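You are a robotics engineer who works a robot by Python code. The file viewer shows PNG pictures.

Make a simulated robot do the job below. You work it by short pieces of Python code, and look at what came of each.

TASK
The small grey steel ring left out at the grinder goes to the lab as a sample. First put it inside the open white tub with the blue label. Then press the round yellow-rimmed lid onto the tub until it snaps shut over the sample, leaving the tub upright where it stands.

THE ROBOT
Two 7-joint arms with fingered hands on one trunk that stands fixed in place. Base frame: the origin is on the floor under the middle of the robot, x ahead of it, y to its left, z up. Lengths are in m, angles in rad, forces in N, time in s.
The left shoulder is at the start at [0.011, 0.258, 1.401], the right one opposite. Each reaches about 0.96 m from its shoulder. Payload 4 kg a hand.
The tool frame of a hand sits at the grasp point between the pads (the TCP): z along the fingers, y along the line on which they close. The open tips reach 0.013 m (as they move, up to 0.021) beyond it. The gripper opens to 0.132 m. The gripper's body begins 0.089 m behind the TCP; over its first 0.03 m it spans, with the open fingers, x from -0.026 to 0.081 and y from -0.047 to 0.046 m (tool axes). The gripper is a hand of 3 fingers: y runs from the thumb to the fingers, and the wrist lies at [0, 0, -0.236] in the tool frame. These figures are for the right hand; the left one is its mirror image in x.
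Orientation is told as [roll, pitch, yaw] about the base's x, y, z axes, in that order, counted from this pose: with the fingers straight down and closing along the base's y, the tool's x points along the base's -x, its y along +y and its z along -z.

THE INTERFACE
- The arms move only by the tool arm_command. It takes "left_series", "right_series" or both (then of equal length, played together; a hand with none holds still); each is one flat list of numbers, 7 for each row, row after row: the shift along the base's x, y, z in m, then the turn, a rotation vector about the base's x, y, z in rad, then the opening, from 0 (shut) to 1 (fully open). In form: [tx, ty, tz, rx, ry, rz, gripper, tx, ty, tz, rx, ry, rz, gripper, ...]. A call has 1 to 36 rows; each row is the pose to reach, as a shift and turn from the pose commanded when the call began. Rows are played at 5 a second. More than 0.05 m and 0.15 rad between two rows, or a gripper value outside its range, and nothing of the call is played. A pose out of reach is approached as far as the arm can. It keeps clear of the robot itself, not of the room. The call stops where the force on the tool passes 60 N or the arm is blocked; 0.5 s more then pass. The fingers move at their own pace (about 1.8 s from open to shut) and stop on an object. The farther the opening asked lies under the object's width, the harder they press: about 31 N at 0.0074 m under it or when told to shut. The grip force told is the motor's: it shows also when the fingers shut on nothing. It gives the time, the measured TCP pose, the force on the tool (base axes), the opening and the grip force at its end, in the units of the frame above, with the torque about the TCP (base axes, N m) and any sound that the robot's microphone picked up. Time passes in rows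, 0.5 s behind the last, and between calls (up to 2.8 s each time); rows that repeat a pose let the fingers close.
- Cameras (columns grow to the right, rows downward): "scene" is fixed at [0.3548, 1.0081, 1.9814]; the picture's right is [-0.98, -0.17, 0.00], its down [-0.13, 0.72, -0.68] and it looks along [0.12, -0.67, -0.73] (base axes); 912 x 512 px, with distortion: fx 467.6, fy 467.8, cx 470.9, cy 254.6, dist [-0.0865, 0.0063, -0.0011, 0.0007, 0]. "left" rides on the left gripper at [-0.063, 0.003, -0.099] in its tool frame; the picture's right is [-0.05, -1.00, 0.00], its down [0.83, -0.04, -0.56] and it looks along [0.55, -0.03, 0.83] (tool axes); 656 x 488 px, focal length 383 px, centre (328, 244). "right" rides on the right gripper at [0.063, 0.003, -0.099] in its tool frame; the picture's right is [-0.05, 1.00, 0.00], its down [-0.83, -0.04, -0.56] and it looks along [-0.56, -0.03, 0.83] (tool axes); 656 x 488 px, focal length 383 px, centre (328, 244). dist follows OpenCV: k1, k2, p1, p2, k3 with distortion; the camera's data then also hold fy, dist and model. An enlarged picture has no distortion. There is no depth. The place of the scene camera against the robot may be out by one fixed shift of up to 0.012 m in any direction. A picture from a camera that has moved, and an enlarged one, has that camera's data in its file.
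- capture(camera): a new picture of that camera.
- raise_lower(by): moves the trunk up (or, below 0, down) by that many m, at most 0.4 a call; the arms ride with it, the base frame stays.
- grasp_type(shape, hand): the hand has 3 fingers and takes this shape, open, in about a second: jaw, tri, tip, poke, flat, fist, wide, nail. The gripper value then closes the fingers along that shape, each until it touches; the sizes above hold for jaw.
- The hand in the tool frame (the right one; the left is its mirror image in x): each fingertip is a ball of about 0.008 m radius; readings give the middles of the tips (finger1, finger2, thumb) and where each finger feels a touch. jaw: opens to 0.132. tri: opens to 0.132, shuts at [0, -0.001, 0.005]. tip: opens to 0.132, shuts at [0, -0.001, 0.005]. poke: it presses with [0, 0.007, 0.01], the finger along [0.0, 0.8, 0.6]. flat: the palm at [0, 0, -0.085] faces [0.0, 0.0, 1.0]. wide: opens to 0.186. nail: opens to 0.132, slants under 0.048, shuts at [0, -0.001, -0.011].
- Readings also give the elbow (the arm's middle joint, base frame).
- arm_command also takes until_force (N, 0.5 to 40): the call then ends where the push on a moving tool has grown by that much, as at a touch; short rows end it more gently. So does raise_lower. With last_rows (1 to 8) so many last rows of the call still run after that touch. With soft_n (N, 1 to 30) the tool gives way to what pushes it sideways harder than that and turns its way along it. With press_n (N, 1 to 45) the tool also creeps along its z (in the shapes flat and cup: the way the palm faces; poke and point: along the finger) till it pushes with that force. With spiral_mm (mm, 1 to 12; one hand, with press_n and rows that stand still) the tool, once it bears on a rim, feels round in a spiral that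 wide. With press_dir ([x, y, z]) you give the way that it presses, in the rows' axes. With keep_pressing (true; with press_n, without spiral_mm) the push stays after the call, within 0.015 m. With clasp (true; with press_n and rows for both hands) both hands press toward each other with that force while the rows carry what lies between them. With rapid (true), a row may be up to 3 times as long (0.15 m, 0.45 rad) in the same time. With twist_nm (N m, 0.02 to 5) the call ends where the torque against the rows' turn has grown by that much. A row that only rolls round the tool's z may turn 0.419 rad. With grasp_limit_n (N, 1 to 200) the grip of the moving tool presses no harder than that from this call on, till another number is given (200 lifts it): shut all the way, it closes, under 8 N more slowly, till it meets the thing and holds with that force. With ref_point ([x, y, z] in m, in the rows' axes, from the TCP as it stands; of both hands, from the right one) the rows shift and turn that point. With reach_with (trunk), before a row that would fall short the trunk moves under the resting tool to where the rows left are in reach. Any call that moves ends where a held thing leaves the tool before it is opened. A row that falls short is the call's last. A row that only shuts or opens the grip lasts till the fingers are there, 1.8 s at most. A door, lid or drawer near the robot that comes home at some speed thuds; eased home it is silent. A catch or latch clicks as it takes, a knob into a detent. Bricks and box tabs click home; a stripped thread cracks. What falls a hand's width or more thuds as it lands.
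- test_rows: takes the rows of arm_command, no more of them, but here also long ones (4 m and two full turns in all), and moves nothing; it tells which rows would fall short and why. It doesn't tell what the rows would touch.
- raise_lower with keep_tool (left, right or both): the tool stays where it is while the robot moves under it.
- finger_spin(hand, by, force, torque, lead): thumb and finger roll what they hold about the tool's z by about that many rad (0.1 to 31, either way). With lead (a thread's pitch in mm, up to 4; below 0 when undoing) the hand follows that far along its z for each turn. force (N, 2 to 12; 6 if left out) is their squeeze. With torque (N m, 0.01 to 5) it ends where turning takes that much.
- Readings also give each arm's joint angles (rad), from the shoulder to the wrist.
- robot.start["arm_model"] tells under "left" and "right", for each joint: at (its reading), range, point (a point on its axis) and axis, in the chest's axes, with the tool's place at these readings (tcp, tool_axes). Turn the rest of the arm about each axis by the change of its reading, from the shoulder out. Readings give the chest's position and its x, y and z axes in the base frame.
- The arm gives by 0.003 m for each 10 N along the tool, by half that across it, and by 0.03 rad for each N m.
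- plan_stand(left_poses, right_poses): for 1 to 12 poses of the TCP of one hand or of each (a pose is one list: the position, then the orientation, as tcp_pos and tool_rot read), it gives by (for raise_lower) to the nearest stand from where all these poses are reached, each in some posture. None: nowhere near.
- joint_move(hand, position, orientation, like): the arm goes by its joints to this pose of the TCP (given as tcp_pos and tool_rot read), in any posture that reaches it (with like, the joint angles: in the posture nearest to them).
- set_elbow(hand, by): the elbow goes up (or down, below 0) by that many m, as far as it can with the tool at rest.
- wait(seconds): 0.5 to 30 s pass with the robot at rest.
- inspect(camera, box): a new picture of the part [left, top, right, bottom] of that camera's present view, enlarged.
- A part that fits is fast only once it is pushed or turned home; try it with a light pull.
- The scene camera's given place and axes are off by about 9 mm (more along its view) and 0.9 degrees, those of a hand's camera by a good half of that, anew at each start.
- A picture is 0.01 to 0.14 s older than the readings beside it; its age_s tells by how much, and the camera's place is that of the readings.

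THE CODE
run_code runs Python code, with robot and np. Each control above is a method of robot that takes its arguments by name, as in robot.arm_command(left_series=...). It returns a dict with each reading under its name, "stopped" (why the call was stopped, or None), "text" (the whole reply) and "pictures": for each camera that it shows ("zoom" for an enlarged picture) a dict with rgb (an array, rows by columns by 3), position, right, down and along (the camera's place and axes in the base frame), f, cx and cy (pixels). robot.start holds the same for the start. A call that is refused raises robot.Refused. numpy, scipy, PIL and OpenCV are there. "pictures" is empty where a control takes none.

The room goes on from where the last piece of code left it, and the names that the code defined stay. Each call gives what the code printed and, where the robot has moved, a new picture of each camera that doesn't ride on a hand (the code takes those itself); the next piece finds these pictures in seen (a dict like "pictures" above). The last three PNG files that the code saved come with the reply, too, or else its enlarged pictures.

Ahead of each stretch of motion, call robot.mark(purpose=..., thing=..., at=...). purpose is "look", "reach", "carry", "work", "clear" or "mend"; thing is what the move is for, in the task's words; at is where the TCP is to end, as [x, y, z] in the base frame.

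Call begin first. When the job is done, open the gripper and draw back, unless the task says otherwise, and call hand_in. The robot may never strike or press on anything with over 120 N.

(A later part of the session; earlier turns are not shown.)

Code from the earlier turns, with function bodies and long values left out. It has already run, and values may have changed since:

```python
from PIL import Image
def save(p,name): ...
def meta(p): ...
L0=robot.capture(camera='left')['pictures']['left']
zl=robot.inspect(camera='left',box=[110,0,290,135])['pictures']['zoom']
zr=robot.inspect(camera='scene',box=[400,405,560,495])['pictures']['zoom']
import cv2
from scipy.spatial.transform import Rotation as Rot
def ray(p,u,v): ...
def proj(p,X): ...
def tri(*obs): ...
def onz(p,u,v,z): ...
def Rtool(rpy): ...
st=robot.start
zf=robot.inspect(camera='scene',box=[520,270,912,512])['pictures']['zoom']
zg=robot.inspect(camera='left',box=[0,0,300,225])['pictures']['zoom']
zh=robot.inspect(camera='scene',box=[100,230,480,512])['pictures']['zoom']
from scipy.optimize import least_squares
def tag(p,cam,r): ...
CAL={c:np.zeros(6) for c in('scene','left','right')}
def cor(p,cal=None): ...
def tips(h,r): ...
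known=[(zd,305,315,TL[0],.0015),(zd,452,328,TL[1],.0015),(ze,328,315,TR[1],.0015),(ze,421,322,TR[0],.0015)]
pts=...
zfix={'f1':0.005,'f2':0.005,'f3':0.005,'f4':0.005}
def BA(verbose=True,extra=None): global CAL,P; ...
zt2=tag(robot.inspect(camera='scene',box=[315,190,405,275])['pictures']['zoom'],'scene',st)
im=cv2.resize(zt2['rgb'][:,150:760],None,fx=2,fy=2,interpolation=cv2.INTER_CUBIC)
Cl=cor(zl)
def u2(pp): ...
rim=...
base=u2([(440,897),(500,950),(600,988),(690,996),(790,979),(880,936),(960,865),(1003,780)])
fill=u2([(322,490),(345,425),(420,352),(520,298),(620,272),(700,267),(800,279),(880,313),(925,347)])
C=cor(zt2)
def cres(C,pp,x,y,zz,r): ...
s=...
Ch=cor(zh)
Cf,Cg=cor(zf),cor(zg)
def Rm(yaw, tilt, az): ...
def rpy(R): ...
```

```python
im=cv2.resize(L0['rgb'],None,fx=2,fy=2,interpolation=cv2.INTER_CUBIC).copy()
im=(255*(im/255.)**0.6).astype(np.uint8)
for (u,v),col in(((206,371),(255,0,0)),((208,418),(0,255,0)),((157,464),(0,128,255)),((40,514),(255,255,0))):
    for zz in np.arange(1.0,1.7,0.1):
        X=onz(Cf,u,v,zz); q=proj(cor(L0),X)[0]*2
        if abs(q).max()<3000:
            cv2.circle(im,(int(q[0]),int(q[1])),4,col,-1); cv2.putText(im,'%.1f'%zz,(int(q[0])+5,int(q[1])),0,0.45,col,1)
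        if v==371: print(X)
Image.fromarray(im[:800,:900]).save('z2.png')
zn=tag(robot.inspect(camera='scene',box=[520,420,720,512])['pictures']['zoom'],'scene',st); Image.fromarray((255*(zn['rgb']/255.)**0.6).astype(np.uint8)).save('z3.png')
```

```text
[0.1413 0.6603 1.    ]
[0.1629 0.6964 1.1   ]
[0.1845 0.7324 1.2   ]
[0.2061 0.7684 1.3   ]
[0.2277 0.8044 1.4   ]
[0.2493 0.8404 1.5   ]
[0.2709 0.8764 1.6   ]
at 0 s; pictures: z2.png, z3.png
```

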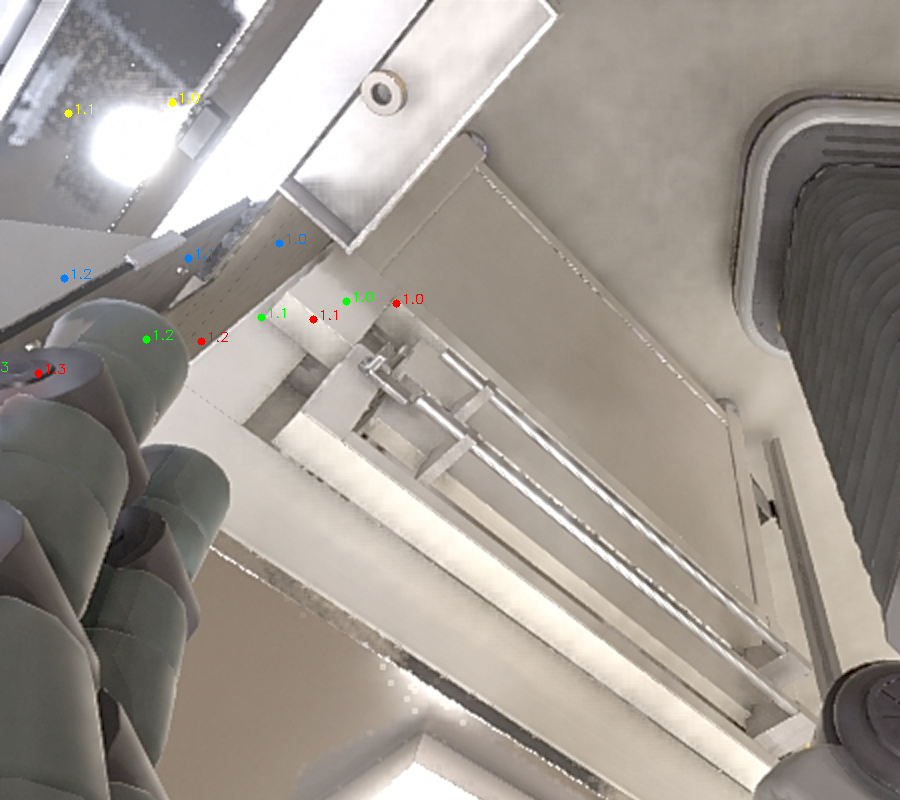

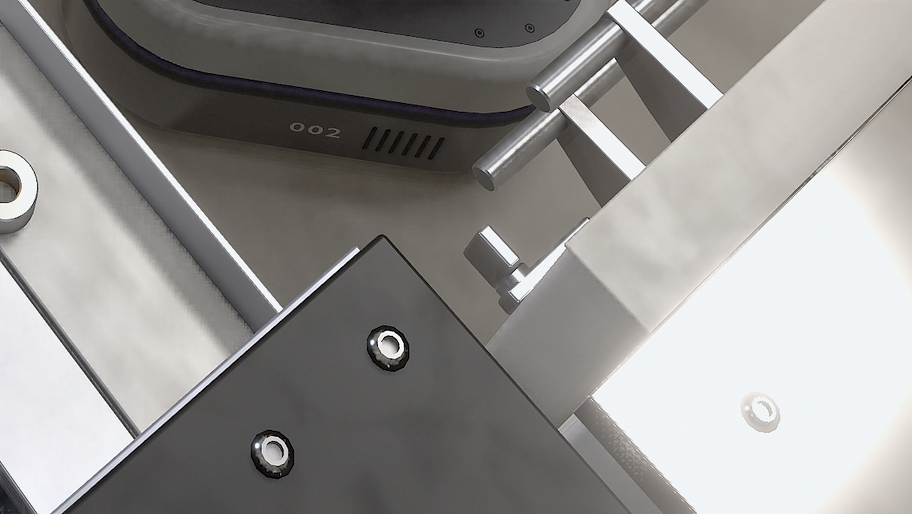

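```python
Cn=cor(zn); CL=cor(L0)
def uw(X): return np.array([(X[0]+X[1])/2**.5,(X[1]-X[0])/2**.5,X[2]])
for n,a,b in [('rod',(Cn,484,178),(Cg,482,384)),('latch',(Cn,490,240),(Cg,398,395)),('boxcorner',(Cf,616,221),(CL,211,366)),('boxcorner2',(Cf,750,78),(CL,311,424)),('oval',(Cf,860,232),(CL,218,450)),('beigecorner',(Cn,566,243),(Cg,385,373)),('beigecorner',(Cn,566,243),(Cg,305,320))]:
    X,e=tri(a,b); print(n,X,uw(X),e[0])
zo=tag(robot.inspect(camera='left',box=[60,130,460,488])['pictures']['zoom'],'left',st); save(zo,'z2.png')
```

```text
rod [0.0903 0.6222 0.9932] [0.5039 0.3761 0.9932] 0.0014971387515469337
latch [0.1072 0.6749 1.0594] [0.553  0.4014 1.0594] 0.0014626743756176656
boxcorner [-0.1302  0.5934  1.285 ] [0.3275 0.5116 1.285 ] 0.009576929120617864
boxcorner2 [-0.305   0.42    1.2808] [0.0813 0.5127 1.2808] 0.012700856486819139
oval [-0.2942  0.5919  1.3278] [0.2105 0.6266 1.3278] 0.0009663661942616223
beigecorner [0.1013 0.6799 1.0627] [0.5524 0.4092 1.0627] 0.023304944785211765
beigecorner [0.1448 0.707  1.1287] [0.6023 0.3975 1.1287] 0.04575840599009867
at 0 s; pictures: z2.png
```

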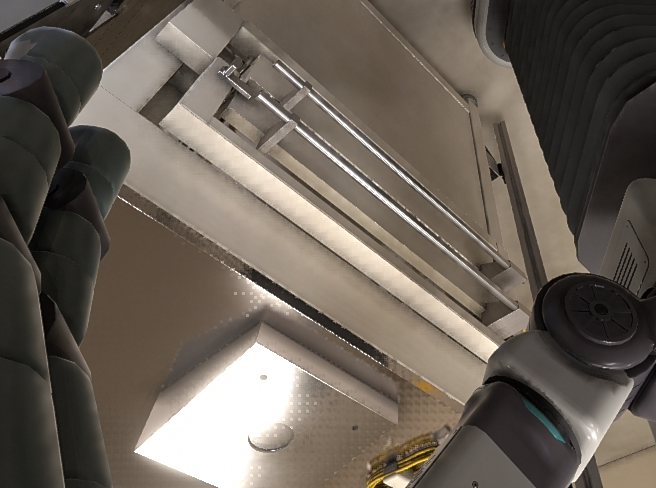

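```python
cmdP=np.array(st['left_tcp_pos']); cmdR=Rot.from_euler('xyz',st['left_tool_rot']); cmdG=1.0
def row(p,R,g): return list(np.array(p)-cmdP)+list((R*cmdR.inv()).as_rotvec())+[g]
def test(poses):
    r=robot.test_rows(left_series=[float(x) for p in poses for x in row(*p)]); return r
q=np.pi/4
r=test([([0.316,0.656,1.2],Rm(q,.15,q),1),([0.316,0.656,0.975],Rm(q,.15,q),1)]); print(r)
for tilt in(0.05,.1,.15,.2):
  for zz in(1.385,1.42,1.45):
    r=test([([0.55,0.42,1.5],Rm(.23,tilt,.23),1),([0.67,0.412,zz],Rm(.23,tilt,.23),1)]); print(tilt,zz,r['text'])
# ring and lid heights
C=cor(zr)
def circ(c,r,n=90): a=np.linspace(0,2*np.pi,n); return np.c_[c[0]+r*np.cos(a),c[1]+r*np.sin(a),np.full(n,c[2])]
zp=tag(robot.inspect(camera='scene',box=[405,418,540,490])['pictures']['zoom'],'scene',st)
im=cv2.resize(zp['rgb'],None,fx=1.6,fy=1.6,interpolation=cv2.INTER_CUBIC); im=(255*(im/255.)**0.7).astype(np.uint8)
def draw(im,C,X,col,s=1.):
    for a in (proj(C,X)+.5)*s-.5: cv2.circle(im,(int(round(a[0])),int(round(a[1]))),1,col,-1)
for dz,col in((0,(255,0,0)),(.02,(0,255,0))): draw(im,cor(zp),circ([.3158,.6559,.976-dz],.0162,40),col,1.6)
for dz,col in((0,(255,0,0)),(.015,(0,255,0))): draw(im,cor(zp),circ([.4867,.6836,.98-dz],.058),col,1.6)
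Image.fromarray(im).save('z2.png')
```

```text
{'stopped': None, 'text': 'every row is in reach\nleft fingertips at the last pose, as now bent (base frame): [[0.271, 0.714, 0.973], [0.254, 0.698, 0.97], [0.368, 0.601, 0.972]]', 'every row is in reach': '', 'left fingertips at the last pose, as now bent (base frame)': [[0.271, 0.714, 0.973], [0.254, 0.698, 0.97], [0.368, 0.601, 0.972]], 'pictures': {}}
0.05 1.385 left hand would fall short: row 2 (row 2: joint 1, 2 at its end (1 is at the shoulder); short by 0.012 m and 0.0 rad; another posture of the arm reaches the last pose; with reach_with the robot looks for a place from which the rows are in reach)
left fingertips at the last pose, as now bent (base frame): [[0.663, 0.484, 1.382], [0.64, 0.479, 1.381], [0.685, 0.336, 1.382]]
0.05 1.42 left hand would fall short: row 2 (row 2: joint 2 at its end (1 is at the shoulder); short by 0.034 m and 0.0 rad; another posture of the arm reaches the last pose; with reach_with the robot looks for a place from which the rows are in reach)
left fingertips at the last pose, as now bent (base frame): [[0.663, 0.484, 1.417], [0.64, 0.479, 1.416], [0.685, 0.336, 1.417]]
0.05 1.45 left hand would fall short: row 2 (row 2: joint 2, 6 at its end (1 is at the shoulder); short by 0.043 m and 0.0 rad; another posture of the arm reaches the last pose; with reach_with the robot looks for a place from which the rows are in reach)
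left fingertips at the last pose, as now bent (base frame): [[0.663, 0.484, 1.447], [0.64, 0.479, 1.446], [0.685, 0.336, 1.447]]
0.1 1.385 every row is in reach
left fingertips at the last pose, as now bent (base frame): [[0.663, 0.484, 1.383], [0.64, 0.479, 1.38], [0.686, 0.336, 1.382]]
0.1 1.42 left hand would fall short: row 2 (row 2: joint 1, 2 at its end (1 is at the shoulder); short by 0.013 m and 0.0 rad; another posture of the arm reaches the last pose; with reach_with the robot looks for a place from which the rows are in reach)
left fingertips at the last pose, as now bent (base frame): [[0.663, 0.484, 1.418], [0.64, 0.479, 1.415], [0.686, 0.336, 1.417]]
0.1 1.45 left hand would fall short: row 2 (row 2: joint 2 at its end (1 is at the shoulder); short by 0.029 m and 0.0 rad; another posture of the arm reaches the last pose; with reach_with the robot looks for a place from which the rows are in reach)
left fingertips at the last pose, as now bent (base frame): [[0.663, 0.484, 1.448], [0.64, 0.479, 1.445], [0.686, 0.336, 1.447]]
0.15 1.385 every row is in reach
left fingertips at the last pose, as now bent (base frame): [[0.663, 0.484, 1.383], [0.64, 0.479, 1.38], [0.686, 0.336, 1.382]]
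0.15 1.42 every row is in reach
left fingertips at the last pose, as now bent (base frame): [[0.663, 0.484, 1.418], [0.64, 0.479, 1.415], [0.686, 0.336, 1.417]]
0.15 1.45 left hand would fall short: row 2 (row 2: joint 1, 2 at its end (1 is at the shoulder); short by 0.012 m and 0.0 rad; another posture of the arm reaches the last pose; with reach_with the robot looks for a place from which the rows are in reach)
left fingertips at the last pose, as now bent (base frame): [[0.663, 0.484, 1.448], [0.64, 0.479, 1.445], [0.686, 0.336, 1.447]]
0.2 1.385 every row is in reach
left fingertips at the last pose, as now bent (base frame): [[0.663, 0.484, 1.384], [0.641, 0.479, 1.379], [0.686, 0.336, 1.382]]
0.2 1.42 every row is in reach
left fingertips at the last pose, as now bent (base frame): [[0.663, 0.484, 1.419], [0.641, 0.479, 1.414], [0.686, 0.336, 1.417]]
0.2 1.45 every row is in reach
left fingertips at the last pose, as now bent (base frame): [[0.663, 0.484, 1.449], [0.641, 0.479, 1.444], [0.686, 0.336, 1.447]]
at 0 s; pictures: scene, z2.png
```

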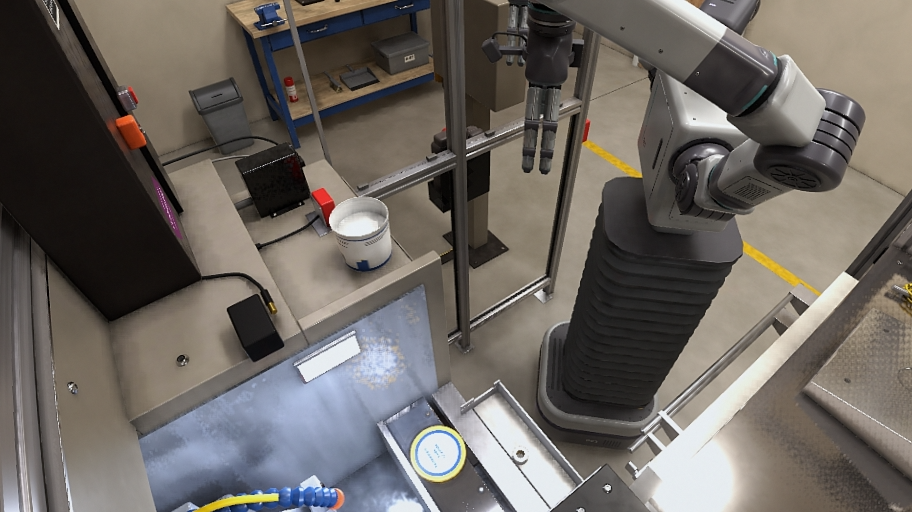

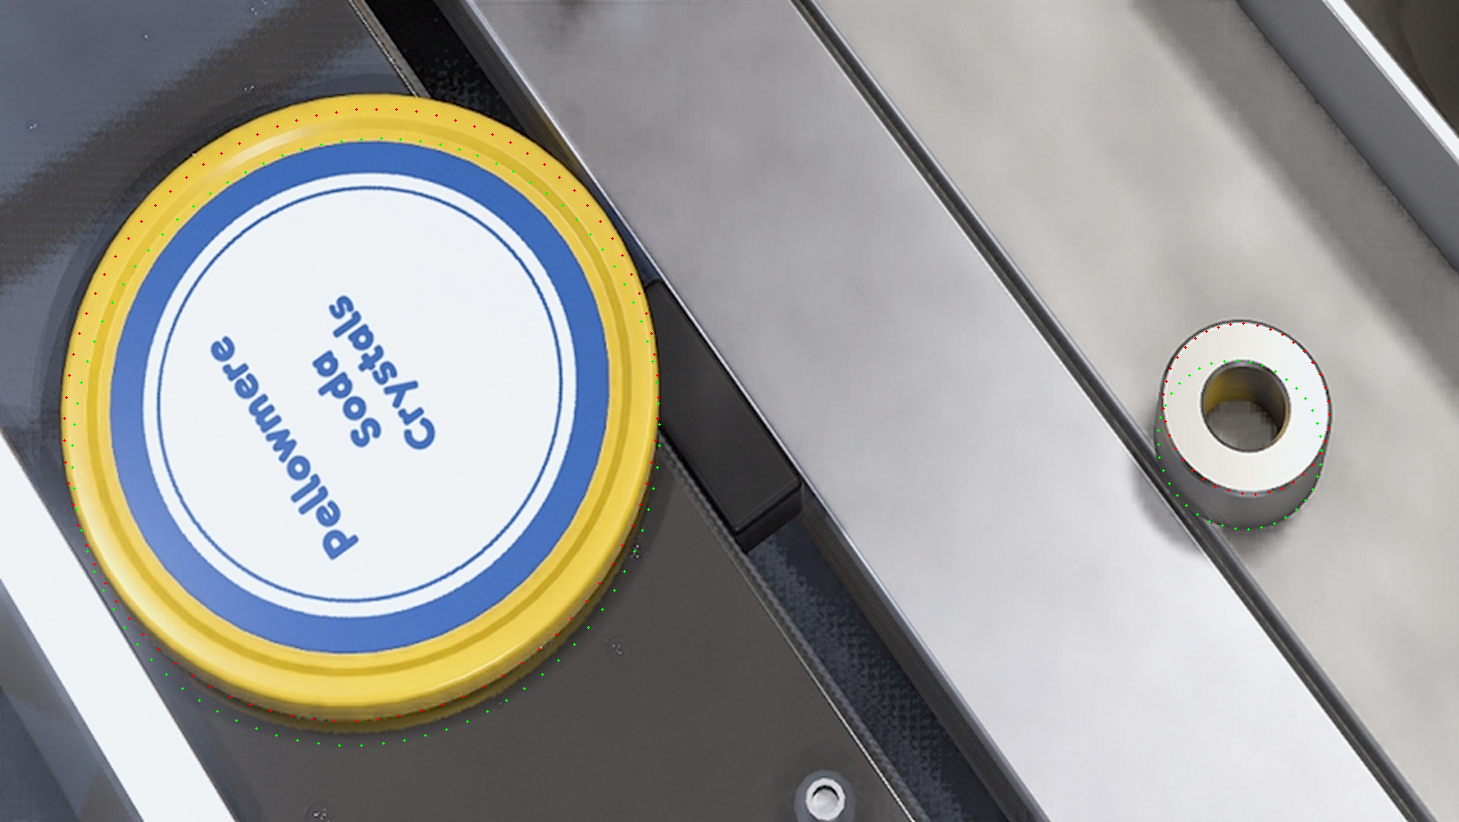

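```python
from scipy.spatial.transform import Slerp
from scipy.interpolate import BSpline
def path(wps,R1,g1,step=0.04,rstep=0.11,rwin=(0,1),gwin=(0,1),nmin=2):
    ctrl=np.array([cmdP]+[np.array(w,float) for w in wps]); k=min(3,len(ctrl)-1)
    kn=np.r_[[0]*k,np.linspace(0,1,len(ctrl)-k+1),[1]*k]
    D=BSpline(kn,ctrl,k)(np.linspace(0,1,500)); s=np.r_[0,np.cumsum(np.linalg.norm(np.diff(D,axis=0),axis=1))]; L=s[-1]
    sl=Slerp([0,1],Rot.concatenate([cmdR,R1]))
    for n in range(nmin,37):
        t=np.arange(1,n+1)/n; a=0.25
        f=np.where(t<a,t*t/(2*a*(1-a)),np.where(t>1-a,1-(1-t)**2/(2*a*(1-a)),(t-a/2)/(1-a)))
        Pp=np.c_[[np.interp(f*L,s,D[:,i]) for i in range(3)]].T
        w=lambda win: np.clip((f-win[0])/(win[1]-win[0]),0,1)
        Rs=sl(w(rwin)); G=cmdG+(g1-cmdG)*w(gwin)
        dp=np.linalg.norm(np.diff(np.vstack([cmdP,Pp]),axis=0),axis=1).max()
        RR=Rot.concatenate([cmdR,Rs]); dr=(RR[1:]*RR[:-1].inv()).magnitude().max()
        if dp<=step and dr<=rstep: break
    return [(Pp[i],Rs[i],float(np.clip(G[i],0,1))) for i in range(n)]
def show(r):
    print('stopped:',r['stopped']); print({k:v for k,v in r.items() if (k.startswith('left') or k in('t','chest position') or not (k.startswith('right') or k in('text','pictures','stopped','chest axes')))})
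    if 'left_elbow' in r: print('elbow uw',uw(r['left_elbow']))
def go(poses,check=True,**kw):
    global cmdP,cmdR,cmdG,last
    ser=[float(x) for p in poses for x in row(*p)]
    if check:
        t=robot.test_rows(left_series=ser)['text']
        if not t.startswith('every row is in reach'): print('NOT PLAYED',t); return None
    r=robot.arm_command(left_series=ser,**kw); last=r
    if r['stopped'] or 'press_n' in kw or 'soft_n' in kw:
        cmdP=np.array(r['left_tcp_pos']); cmdR=Rot.from_euler('xyz',r['left_tool_rot'])
    else: cmdP=np.array(poses[-1][0]); cmdR=poses[-1][1]
    cmdG=poses[-1][2]
    show(r); return r
def cap(name=None,cam='left',s=1.5):
    p=tag(robot.capture(camera=cam)['pictures'][cam],cam,last)
    if name: Image.fromarray(cv2.resize(p['rgb'],None,fx=s,fy=s,interpolation=cv2.INTER_CUBIC)).save(name)
    return p
def zoom(cam,box,name=None):
    p=tag(robot.inspect(camera=cam,box=[int(b) for b in box])['pictures']['zoom'],cam,last)
    if name: save(p,name)
    return p
Rring=Rm(q,.15,q)
robot.mark(purpose='reach',thing='small grey steel ring',at=[0.316,0.656,0.975])
r=go(path([[0.32,0.62,1.45],[0.316,0.656,1.22]],Rring,0.5))
L1=cap('L1.png',s=1)
```

```text
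stopped: None
{'t': 3.7, 'left_tcp_pos': [0.3154, 0.6548, 1.2204], 'left_tool_rot': [-0.002, -0.149, 0.785], 'left_force': [0.3, -0.2, -0.1], 'left_wrist_torque': [0.02, 0.02, 0.02], 'left_gripper_width': 0.0621, 'left_grip_force': 0.1, 'left_shape': 'jaw', 'left_fingertips': [[-0.0118, 0.0388, 0.0046], [0.012, 0.0391, 0.0051], [0.0001, -0.0399, 0.004]], 'left_joint angles': [0.656, 2.133, -0.927, 1.744, -1.237, 1.19, -1.047], 'left_elbow': [-0.0689, 0.5634, 1.5385], "left joints allow a turn about the tool's z of": [1.92, -4.363], 'trunk travel left (down, up)': [-0.425, 0.037], 'chest position': [-0.0268, 0.0042, 1.3999]}
elbow uw [0.3497 0.4471 1.5385]
at 4 s; pictures: scene, L1.png
```

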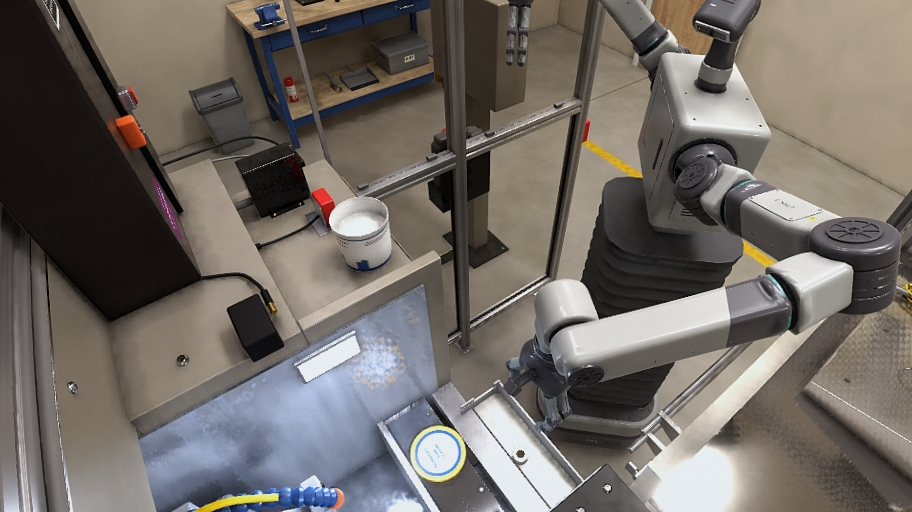

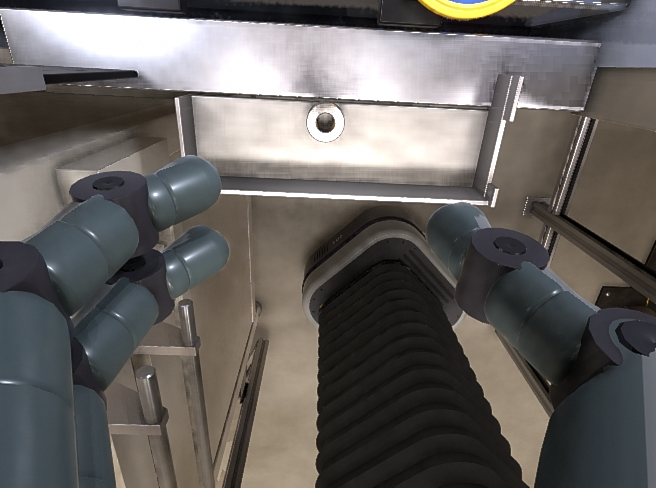

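```python
AM=st['arm_model']['left']
def fk(qs,r=None):
    r=r or last
    Rc=np.array(r['chest axes']).T; pc=np.array(r['chest position'])
    R=np.eye(3);t=np.zeros(3);P_=[];A_=[]
    for i in range(7):
        p=R@np.array(AM['point'][i])+t; a=R@np.array(AM['axis'][i]); a/=np.linalg.norm(a); P_.append(p);A_.append(a)
        Ri=Rot.from_rotvec(a*(qs[i]-AM['at'][i])).as_matrix(); R=Ri@R; t=Ri@(t-p)+p
    return pc+Rc@(R@np.array(AM['tcp'])+t), Rc@R@np.array(AM['tool_axes']).T, pc+np.array(P_)@Rc.T, np.array(A_)@Rc.T
def simpath(qs,poses):
    qs=np.array(qs,float); out=[]
    for p,Rr,g in poses:
        Rt=Rr.as_matrix()@np.diag([-1,1,-1.])
        for it in range(20):
            T,R,Pj,Aj=fk(qs); e=np.r_[p-T,Rot.from_matrix(Rt@R.T).as_rotvec()]
            J=np.vstack([np.cross(Aj,T-Pj).T,Aj.T]); qs=qs+0.5*J.T@np.linalg.solve(J@J.T+1e-4*np.eye(6),e)
        out.append((qs.copy(),fk(qs)[2]))
    return out
T,R,Pj,Aj=fk(last['left_joint angles']); print(T,Pj[3],last['left_elbow'])
o=simpath(last['left_joint angles'],path([[0.316,0.656,0.975]],Rring,0.5))
for qq,Pj in o[::2]+o[-1:]: print(qq,uw(Pj[3]))
sv=(cmdP,cmdR); cmdP=np.array(st['left_tcp_pos']); cmdR=Rot.from_euler('xyz',st['left_tool_rot'])
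o=simpath(st['left_joint angles'],path([[0.32,0.62,1.45],[0.316,0.656,1.22]],Rring,0.5)); print('replay',o[-1][0],uw(o[-1][1][3]))
cmdP,cmdR=sv
z5=zoom('left',[240,60,420,195],'z2.png')
z6=zoom('left',[340,0,620,210],'z3.png')
z7=zoom('scene',[700,180,912,400],'z4.png')
```

```text
[0.3129 0.6539 1.2216] [-0.0713  0.5609  1.5386] [-0.0689, 0.5634, 1.5385]
[ 0.6445  2.1135 -0.9312  1.7322 -1.2478  1.179  -1.0448] [0.352  0.4456 1.5347]
[ 0.6188  2.0555 -1.021   1.7365 -1.3003  1.0593 -1.0163] [0.3674 0.4431 1.5195]
[ 0.5728  1.96   -1.1065  1.704  -1.3682  0.9271 -0.98  ] [0.3904 0.4369 1.4944]
[ 0.5226  1.8401 -1.1705  1.6318 -1.4354  0.8139 -0.9475] [0.414  0.4276 1.4604]
[ 0.5014  1.7796 -1.1942  1.5867 -1.4627  0.7692 -0.9371] [0.4238 0.4225 1.4424]
[ 0.5014  1.7796 -1.1942  1.5867 -1.4627  0.7692 -0.9371] [0.4238 0.4225 1.4424]
replay [ 0.7739  2.0683 -0.9636  1.7251 -1.3194  1.2688 -1.0254] [0.3517 0.4556 1.5127]
at 4 s; pictures: z2.png, z3.png, z4.png
```

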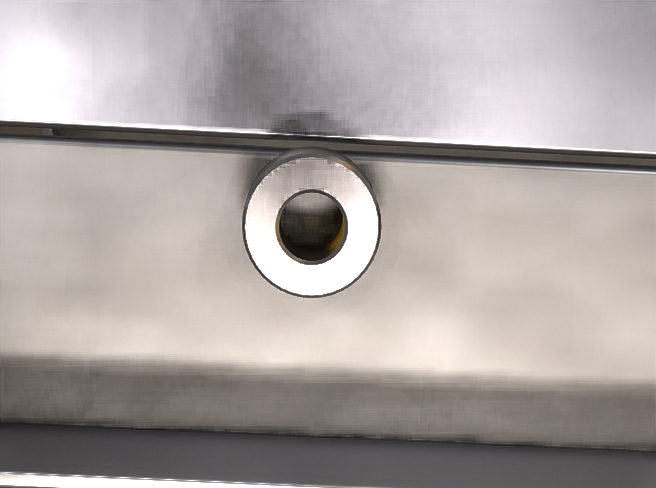

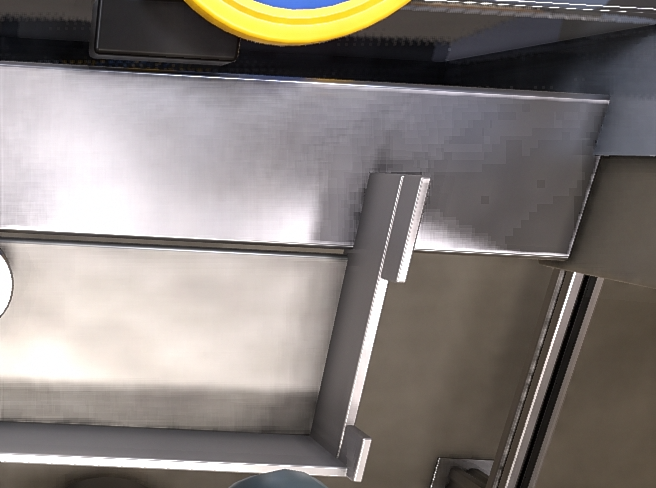

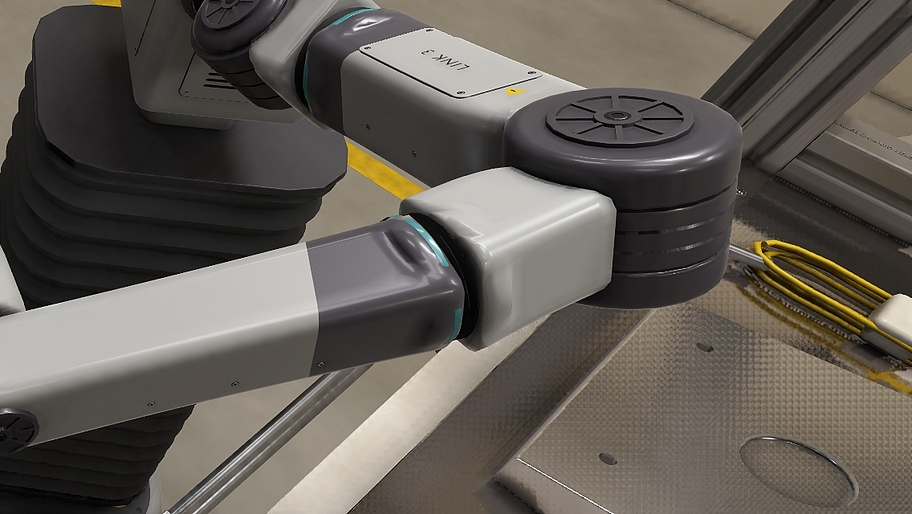

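```python
pts['ring'].append((z5,312,227))
BA()
print('tips',tips('left',last))
Rg=P['ring']
r=go(path([[Rg[0],Rg[1],1.04]],Rring,0.44,step=0.035))
L2=cap('L2.png',s=1)
print(proj(cor(L2),Rg))
```

```text
cost 6.5985700079689025 {'scene': array([ 0.0034,  0.0093,  0.0071, -0.0088,  0.0008,  0.0158]), 'left': array([ 0.0012, -0.    ,  0.001 , -0.0064, -0.001 , -0.0017]), 'right': array([-0.0004,  0.0004, -0.0022,  0.0035, -0.0011,  0.0024])}
known [[-1.2, 0.2], [0.5, 0.6], [0.1, 0.3], [0.8, -0.4]]
ring [0.3148 0.654  0.9743] [0.002  0.0019 0.0053] [[0.1, 0.5], [-0.5, 0.0], [0.1, -0.1]]
trayc [0.3788 0.5031 0.9958] [0.0023 0.0022 0.0048] [[-0.0, -0.4], [0.7, -0.0]]
s1 [0.8704 0.2902 1.2798] [0.0029 0.0031 0.0032] [[-0.0, 0.1], [0.1, 0.1]]
s2 [0.9137 0.3326 1.2798] [0.0031 0.0032 0.0033] [[-0.0, 0.1], [0.1, 0.1]]
b1 [ 0.4936 -0.8454  0.008 ] [0.0063 0.0118 0.0149] [[-0.0, -0.0], [-0.0, -0.0]]
b2 [ 0.628  -0.7075  0.0128] [0.0064 0.0098 0.0133] [[-0.0, 0.0], [0.0, 0.0]]
f1 [ 0.2367 -0.4884  0.0052] [0.0058 0.0059 0.003 ] [[0.2, -0.1], [0.2, 0.3]]
f2 [ 0.1904 -0.5358  0.0047] [0.006  0.0061 0.003 ] [[-0.3, 0.2], [-0.5, -0.6]]
f3 [ 0.5496 -0.1747  0.0049] [0.0057 0.005  0.0029] [[0.0, -0.0], [-0.0, -0.1]]
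f4 [ 0.5956 -0.1277  0.0051] [0.0057 0.005  0.0029] [[-0.1, -0.2], [-0.4, 0.0]]
tips [[0.2967 0.691  1.2175]
 [0.2799 0.6746 1.2135]
 [0.3439 0.6269 1.2165]]
stopped: None
{'t': 6.3, 'left_tcp_pos': [0.3147, 0.6511, 1.0418], 'left_tool_rot': [-0.002, -0.151, 0.785], 'left_force': [-0.4, 0.2, 0.5], 'left_wrist_torque': [0.02, 0.0, 0.02], 'left_gripper_width': 0.0586, 'left_grip_force': 0.1, 'left_shape': 'jaw', 'left_fingertips': [[-0.012, 0.0369, 0.0057], [0.0121, 0.0366, 0.0051], [-0.0002, -0.0381, 0.004]], 'left_joint angles': [0.534, 1.922, -1.14, 1.703, -1.405, 0.85, -0.944], 'left_elbow': [-0.0222, 0.589, 1.4837], "left joints allow a turn about the tool's z of": [1.92, -4.014], 'trunk travel left (down, up)': [-0.425, 0.037], 'chest position': [-0.0266, 0.0042, 1.3999]}
elbow uw [0.4008 0.4322 1.4837]
[[320.7801 163.7776]]
at 6 s; pictures: scene, L2.png
```

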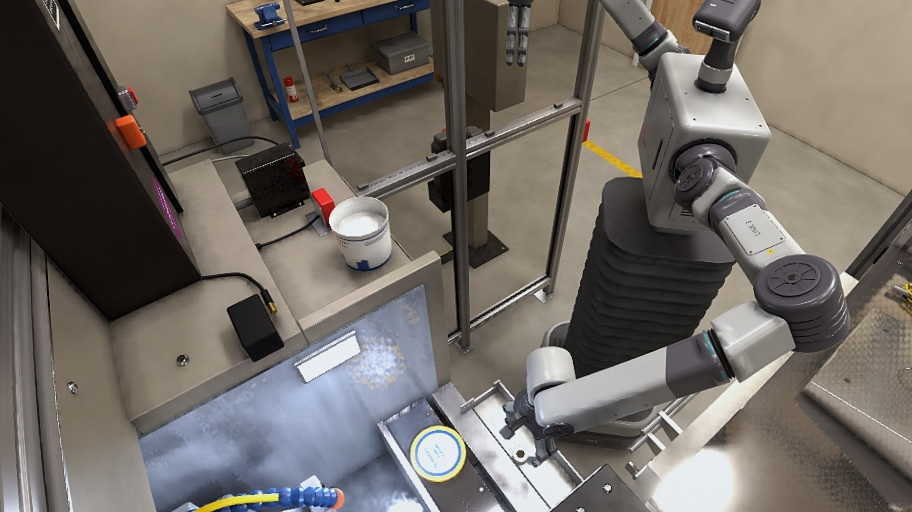

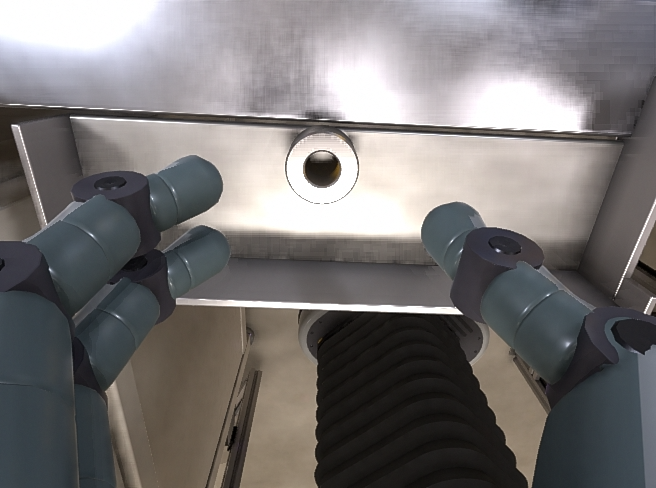

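```python
z8=zoom('left',[255,115,390,215],'z2.png')
z9=zoom('scene',[480,400,580,480],'z3.png')
print(z8['position'],L2['position'], proj(cor(z9),tips('left',last)))
print(last['left_tcp_pos'],(np.array(z8['position'])-last['left_tcp_pos'])@Rtool(last['left_tool_rot']),(np.array(L0['position'])-st['left_tcp_pos'])@Rtool(st['left_tool_rot']))
```

```text
[0.3438 0.6848 1.1489] [0.3438 0.6848 1.1489] [[452.8016 382.1399]
 [508.4066 339.2133]
 [332.8584 169.8986]]
[0.3147, 0.6511, 1.0418] [-0.06    0.0031 -0.0992] [-0.0619  0.0016 -0.0983]
at 6 s; pictures: z2.png, z3.png
```

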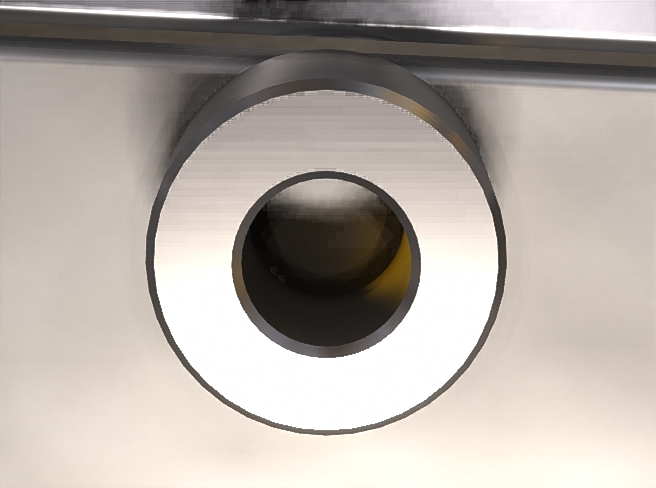

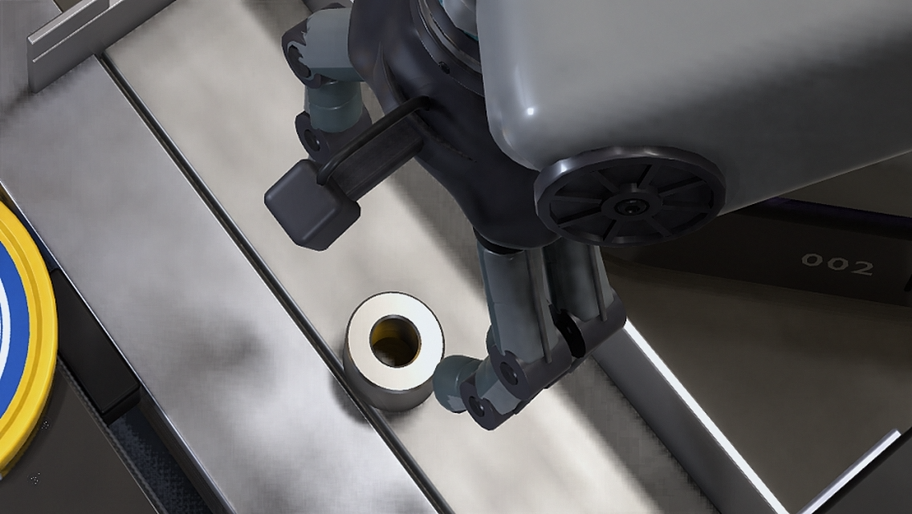

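```python
pts['ring'].append((z8,326,263))
BA()
Rg=P['ring']
C=cor(z8); a,b=onz(C,146,263,Rg[2]-.001),onz(C,507,263,Rg[2]-.001); print('dia',np.linalg.norm(a-b))
for h in(.015,.018,.02,.022): print(h,proj(C,circ(Rg-[0,0,h],np.linalg.norm(a-b)/2))[:,1].min())
print(fk(last['left_joint angles'])[0])
# finger outline in the tool frame
C=cor(L2); Rt=L2['R']; 
def intool(C,u,v,x):
    o,d=ray(C,u,v); o=(o-C['T'])@C['R']; d=d@C['R']; return o+d*(x-o[0])/d[0]
print('thumb',intool(C,452,232,0),intool(C,505,245,-.01),intool(C,635,335,-.011))
print('finger',intool(C,195,182,-.012),intool(C,108,182,-.022),intool(C,0,265,-.022))
```

```text
cost 10.207393583747171 {'scene': array([ 0.0018,  0.0087,  0.0084, -0.0096,  0.0046,  0.0115]), 'left': array([-0.003 ,  0.0001,  0.0001, -0.0124,  0.001 , -0.0019]), 'right': array([-0.0004, -0.0003, -0.0028,  0.0081, -0.0017,  0.0022])}
known [[-1.3, 0.4], [0.4, 1.0], [-0.0, 0.0], [0.6, -0.6]]
ring [0.3114 0.6551 0.9815] [0.0016 0.0017 0.0043] [[-0.5, 0.3], [-0.4, -0.2], [0.9, 1.4], [-0.4, -0.7]]
trayc [0.375  0.5053 1.0021] [0.0018 0.0018 0.0041] [[-0.0, -0.4], [0.9, -0.0]]
s1 [0.8681 0.2901 1.2772] [0.0027 0.0031 0.003 ] [[-0.0, 0.1], [0.1, 0.1]]
s2 [0.9113 0.3325 1.2771] [0.0029 0.0032 0.0032] [[-0.0, 0.0], [0.1, 0.1]]
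b1 [ 0.4851 -0.8456  0.0083] [0.0054 0.0117 0.0149] [[0.0, 0.0], [0.0, 0.0]]
b2 [ 0.6195 -0.708   0.0121] [0.0055 0.0097 0.0132] [[-0.0, 0.0], [0.0, 0.0]]
f1 [ 0.2277 -0.4897  0.0053] [0.0048 0.0049 0.003 ] [[0.3, -0.2], [0.4, 0.6]]
f2 [ 0.1813 -0.5374  0.0048] [0.0049 0.0051 0.003 ] [[-0.2, 0.1], [-0.3, -0.4]]
f3 [ 0.5409 -0.1752  0.0049] [0.0046 0.0046 0.0029] [[0.0, -0.1], [-0.1, -0.1]]
f4 [ 0.5868 -0.1282  0.0051] [0.0046 0.0046 0.0029] [[-0.1, -0.3], [-0.5, -0.0]]
dia 0.03310518432634816
0.015 48.324918257330864
0.018 43.518342423632475
0.02 40.39391330510148
0.022 37.33123567674761
[0.3115 0.6501 1.0437]
thumb [ 0.     -0.0343 -0.0023] [-0.01   -0.0391 -0.0233] [-0.011  -0.0513 -0.052 ]
finger [-0.012   0.0405 -0.002 ] [-0.022   0.0511 -0.0245] [-0.022   0.0533 -0.0537]
at 6 s; pictures: none, as the robot has not moved
```

```python
zA=zoom('left',[130,130,510,300]); 
def ballsil(C,X,r):
    d=X-np.array(C['position']); L=np.linalg.norm(d); d/=L
    a=np.cross(d,[0,0,1.]);a/=np.linalg.norm(a);b=np.cross(d,a); t=np.linspace(0,2*np.pi,50)[:,None]
    return X+r*(np.cos(t)*a+np.sin(t)*b)
camTCP=lambda p: np.array(p['position'])-p['R']@np.array([-0.063,0.003,-0.099])
im=cv2.resize(L2['rgb'][130:300,130:510],None,fx=4,fy=4,interpolation=cv2.INTER_CUBIC)
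Tt=camTCP(L2)+np.array(last['left_fingertips'])@L2['R'].T
for CC,col in((L2,(255,0,0)),(cor(L2),(0,255,0))):
    for X in Tt:
        for a in (proj(CC,ballsil(CC,X,.008))-[130,130]+.5)*4: cv2.circle(im,(int(a[0]),int(a[1])),1,col,-1)
Image.fromarray(im).save('z2.png')
print(camTCP(L0),camTCP(L1),camTCP(L2))
```

```text
[0.3506 0.4249 1.5972] [0.315  0.6554 1.22  ] [0.3125 0.649  1.0416]
at 6 s; pictures: z2.png
```

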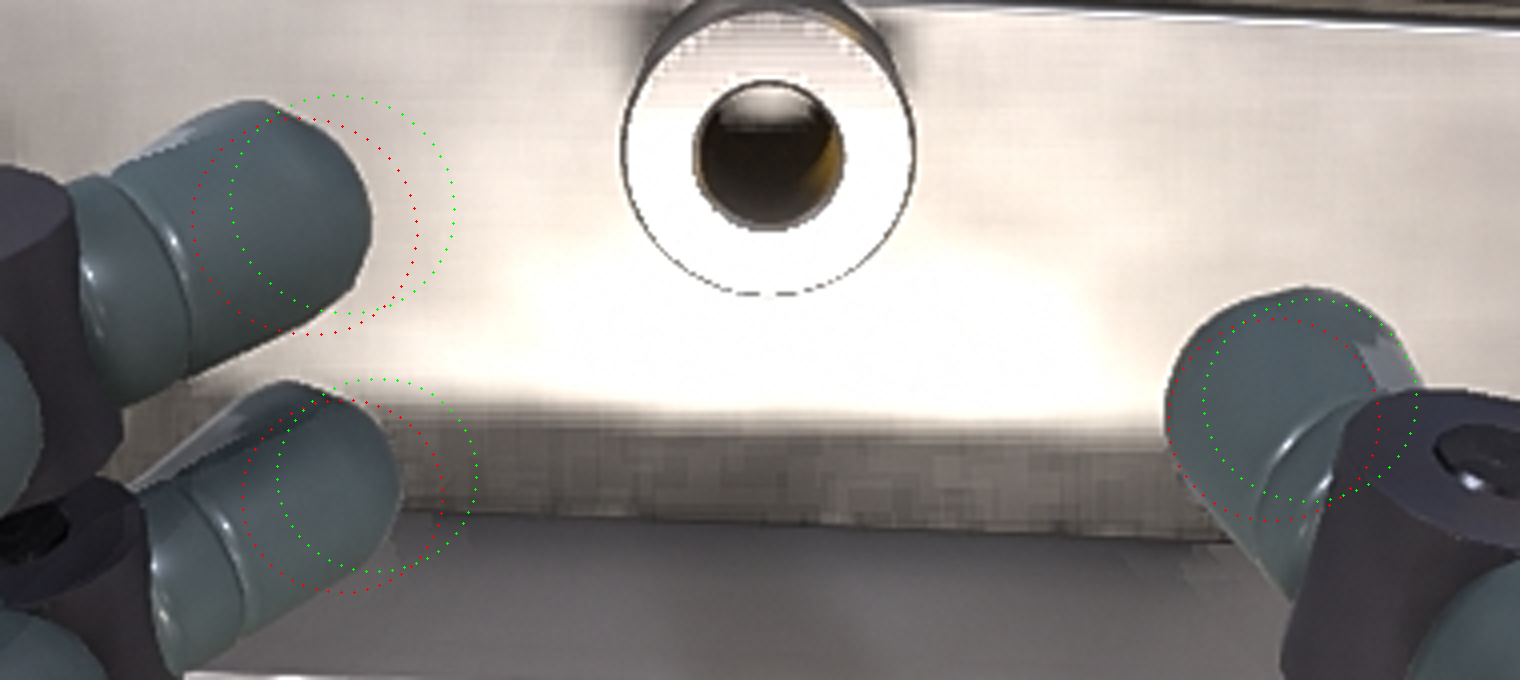

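```python
from scipy.ndimage import map_coordinates, gaussian_filter
def vid(p): return None if p['cam']=='scene' else (p['cam'],)+tuple(np.round(p['position'],4))
VN={}
def cor(p,cal=None,vn=None):
    c=(cal or CAL)[p['cam']].copy(); vn=VN if vn is None else vn
    if vid(p) in vn: c=c+vn[vid(p)]
    A=np.array([p['right'],p['down'],p['along']],float).T
    u,_,vt=np.linalg.svd(A);A=u@vt
    A2=A@Rot.from_rotvec(c[3:]).as_matrix()
    q=dict(p);q['position']=np.array(p['position'])+A@c[:3];q['right'],q['down'],q['along']=A2.T
    return q
def edges(p,c,r,win,sign,chan=None,n=48,angs=None,minmag=3):
    # sign>0: value grows outward
    C=cor(p); img=p['rgb'].astype(float); img=img.mean(2) if chan is None else img@np.array(chan,float); img=gaussian_filter(img,0.8)
    out=[]
    for a in (np.linspace(0,2*np.pi,n,endpoint=False) if angs is None else angs):
        rr=r+np.linspace(-win,win,81); X=np.c_[c[0]+rr*np.cos(a),c[1]+rr*np.sin(a),np.full(81,c[2])]; uv=proj(C,X)
        if uv.min()<2 or uv[:,0].max()>img.shape[1]-3 or uv[:,1].max()>img.shape[0]-3: continue
        v=map_coordinates(img,[uv[:,1],uv[:,0]],order=3); g=np.gradient(v)*sign/np.linalg.norm(uv[1]-uv[0]); i=g.argmax()
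        if 0<i<80 and g[i]>minmag: out.append(uv[i])
    return np.array(out)
def onzv(C,uv,zz):
    x=(uv[:,0]-C['cx'])/C['f']; y=(uv[:,1]-C['cy'])/C['f']; d=np.outer(x,C['right'])+np.outer(y,C['down'])+C['along']
    return C['position']+d*((zz-C['position'][2])/d[:,2])[:,None]
def fitc(p,uv,zz):
    X=onzv(cor(p),uv,zz)[:,:2]; c=X.mean(0)
    s=least_squares(lambda x:np.linalg.norm(X-x[:2],axis=1)-x[2],[c[0],c[1],np.linalg.norm(X-c,axis=1).mean()],loss='cauchy',f_scale=0.0002)
    return s.x,s.fun
def findc(p,c,r,win,sign,**kw):
    c=np.array(c,float)
    for w in(win,win/2):
        uv=edges(p,c,r,w,sign,**kw); x,e=fitc(p,uv,c[2]); c[:2]=x[:2]; r=x[2]
    ok=abs(e)<max(2.5*np.median(abs(e))*1.48,5e-5); print('circle',x,'n',ok.sum(),len(ok),'sd',e[ok].std().round(5))
    return uv[ok]
circs={'ring':[]}; CIRC={'ring':np.r_[Rg,0.0157]}
for p,(u,v) in((zl,(294,168)),(zr,(678,276)),(z5,(312,227)),(z8,(326,263))):
    c=onz(cor(p),u,v,Rg[2]); circs['ring'].append((p,findc(p,c,0.0075,0.0015,+1)))
CIRC['ring'][3]=0.008
del pts['ring']
toolobs=[(L2,proj(L2,X)[0]+d,(X-camTCP(L2))) for X,d in zip(Tt,[(-10,-4.5),(-10,-4.5),(0,-7)])]
def BA(verbose=True):
    global CAL,P,VN,CIRC
    names=list(pts); X0=[tri(*[(cor(o[0]),o[1],o[2]) for o in pts[n]])[0] for n in names]
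    cams=['scene','left','right']; cn=list(circs)
    vs=sorted({vid(o[0]) for L in list(pts.values())+list(circs.values()) for o in L if vid(o[0])})
    i1=18+3*len(names); i2=i1+4*len(cn)
    def res(x,detail=False):
        cal={c:x[6*i:6*i+6] for i,c in enumerate(cams)}; out=[];det={}
        vn={v:x[i2+6*i:i2+6*i+6] for i,v in enumerate(vs)}
        for v in vs: out+=list(vn[v][:3]/.001)+list(vn[v][3:]/.0015)
        for c,s in zip(cams,(1,.6,.6)):
            out+=list(cal[c][:3]/(np.array([.005,.005,.008])*s))+list(cal[c][3:]/(.010*s))
        for p,u,v,X,s in known:
            q=cor(p,cal,vn);d=np.linalg.norm(X-q['position']);e=(proj(q,X)[0]-[u,v])/q['f']*d;out+=list(e/s);det.setdefault('known',[]).append(e*1000)
        for p,uv,off in toolobs:
            q=cor(p,cal,{}); X=camTCP(p)+off; e=(proj(q,X)[0]-uv)/q['f']*0.12; out+=list(e/0.0015); det.setdefault('known',[]).append(e*1000)
        PP={n:x[18+3*i:21+3*i] for i,n in enumerate(names)}
        for n in names:
            X=PP[n]
            for p,u,v in pts[n]:
                q=cor(p,cal,vn);e=(proj(q,X)[0]-[u,v])/q['f'];out+=list(e/0.0012);det.setdefault(n,[]).append(e*1000)
            if n in zfix: out.append((X[2]-zfix[n])/0.003)
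        CC={n:x[i1+4*i:i1+4*i+4] for i,n in enumerate(cn)}
        for n in cn:
            c=CC[n]
            for p,uv in circs[n]:
                q=cor(p,cal,vn); e=np.linalg.norm(onzv(q,uv,c[2])[:,:2]-c[:2],axis=1)-c[3]; d=np.linalg.norm(c[:3]-q['position'])
                out+=list(e/(max(0.0004*d,0.0001)*np.sqrt(len(uv)/4))); det.setdefault(n,[]).append([e.mean()*1000,e.std()*1000])
        return (np.array(out),det,cal,PP,vn,CC) if detail else np.array(out)
    s=least_squares(res,np.r_[np.concatenate([CAL[c] for c in cams]),np.ravel(X0),np.concatenate([CIRC[n] for n in cn]),np.concatenate([VN.get(v,np.zeros(6)) for v in vs])],x_scale=0.01)
    o,det,CAL,P,VN,CIRC=res(s.x,True)
    sd=np.sqrt(np.diag(np.linalg.inv(s.jac.T@s.jac)))
    if verbose:
        print('cost',s.cost,CAL); print('views',[np.round(VN[v]*1000,1).tolist() for v in vs])
        print('known',np.round(det['known'],1).tolist())
        for i,n in enumerate(names):
            if n[0] not in 'bf': print(n,P[n],sd[18+3*i:21+3*i],np.round(det[n],1).tolist())
        for i,n in enumerate(cn): print(n,CIRC[n],sd[i1+4*i:i1+4*i+4],np.round(det[n],2).tolist())
BA()
```

```text
circle [0.3112 0.6548 0.0083] n 40 46 sd 0.00018
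circle [0.3113 0.6549 0.0088] n 48 48 sd 3e-05
circle [0.3113 0.6558 0.0088] n 48 48 sd 3e-05
circle [0.3111 0.6548 0.0086] n 48 48 sd 1e-05
cost 13.290090919291966 {'scene': array([ 0.0033,  0.0082,  0.0104, -0.009 ,  0.0018,  0.0146]), 'left': array([ 0.0015,  0.0006,  0.0034, -0.0062, -0.0006, -0.0004]), 'right': array([-0.0005,  0.0001, -0.002 ,  0.0045, -0.0019,  0.0016])}
views [[-0.3, -0.9, -0.3, 0.3, -0.1, -0.0], [0.3, 0.7, 0.6, -0.6, 0.2, 0.1], [-0.2, 0.1, -0.4, -0.0, -0.3, -0.1], [-0.1, 0.0, -0.1, 0.3, -0.1, 0.1]]
known [[-1.2, 0.7], [0.6, 1.1], [-0.1, -0.1], [0.7, -0.8], [0.4, -0.6], [0.8, 0.2], [-0.3, 0.8]]
trayc [0.3776 0.502  0.9981] [0.0014 0.0014 0.0035] [[-0.0, -0.5], [1.0, 0.0]]
s1 [0.8686 0.2892 1.2793] [0.0025 0.003  0.003 ] [[-0.0, 0.0], [0.1, 0.1]]
s2 [0.9118 0.3316 1.2792] [0.0028 0.003  0.0031] [[-0.0, 0.1], [0.1, 0.1]]
ring [0.314  0.6521 0.9772 0.0087] [0.0012 0.0012 0.0029 0.0001] [[-0.36, 0.19], [0.1, 0.05], [0.08, 0.03], [-0.0, 0.01]]
at 6 s; pictures: none, as the robot has not moved
```

```python
def here(p):
    A=np.array([p['right'],p['down'],p['along']],float).T
    return camTCP(p)+A@VN.get(vid(p),np.zeros(6))[:3]
tgt=np.array([CIRC['ring'][0],CIRC['ring'][1],0.9755])
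robot.mark(purpose='reach',thing='small grey steel ring',at=tgt.tolist())
pe=cmdP+tgt-here(L2); print(pe)
ps=path([pe],Rring,0.42,step=0.02)
ps+=[(pe,Rring,0.42),(pe,Rring,0.0),(pe,Rring,0.0)]
r=go(ps,grasp_limit_n=20)
L3=cap('L3.png',s=1)
```

```text
[0.3158 0.6562 0.9741]
stopped: None
{'t': 9.8, 'left_tcp_pos': [0.3134, 0.6558, 0.9757], 'left_tool_rot': [-0.002, -0.149, 0.785], 'left_force': [-0.4, -0.8, -1.2], 'left_mean force': [-0.05, -0.06, 0.02], 'left_wrist_torque': [0.0, 0.0, -0.03], 'left_gripper_width': 0.0266, 'left_grip_force': 14.2, 'left_shape': 'jaw', 'left_fingertips': [[-0.0124, 0.0158, 0.0055], [0.0119, 0.019, 0.0051], [0.0004, -0.0265, 0.0042]], 'left_touch': [[-0.0066, 0.0112, 0.0043], [0.0104, 0.0133, 0.0044], [0.0004, -0.019, 0.0038]], 'left_joint angles': [0.48, 1.799, -1.189, 1.606, -1.454, 0.75, -0.935], 'left_elbow': [0.0004, 0.595, 1.4504], "left joints allow a turn about the tool's z of": [1.92, -3.84], 'trunk travel left (down, up)': [-0.425, 0.037], 'chest position': [-0.0263, 0.0045, 1.3999]}
elbow uw [0.421  0.4204 1.4504]
at 10 s; pictures: scene, L3.png
```

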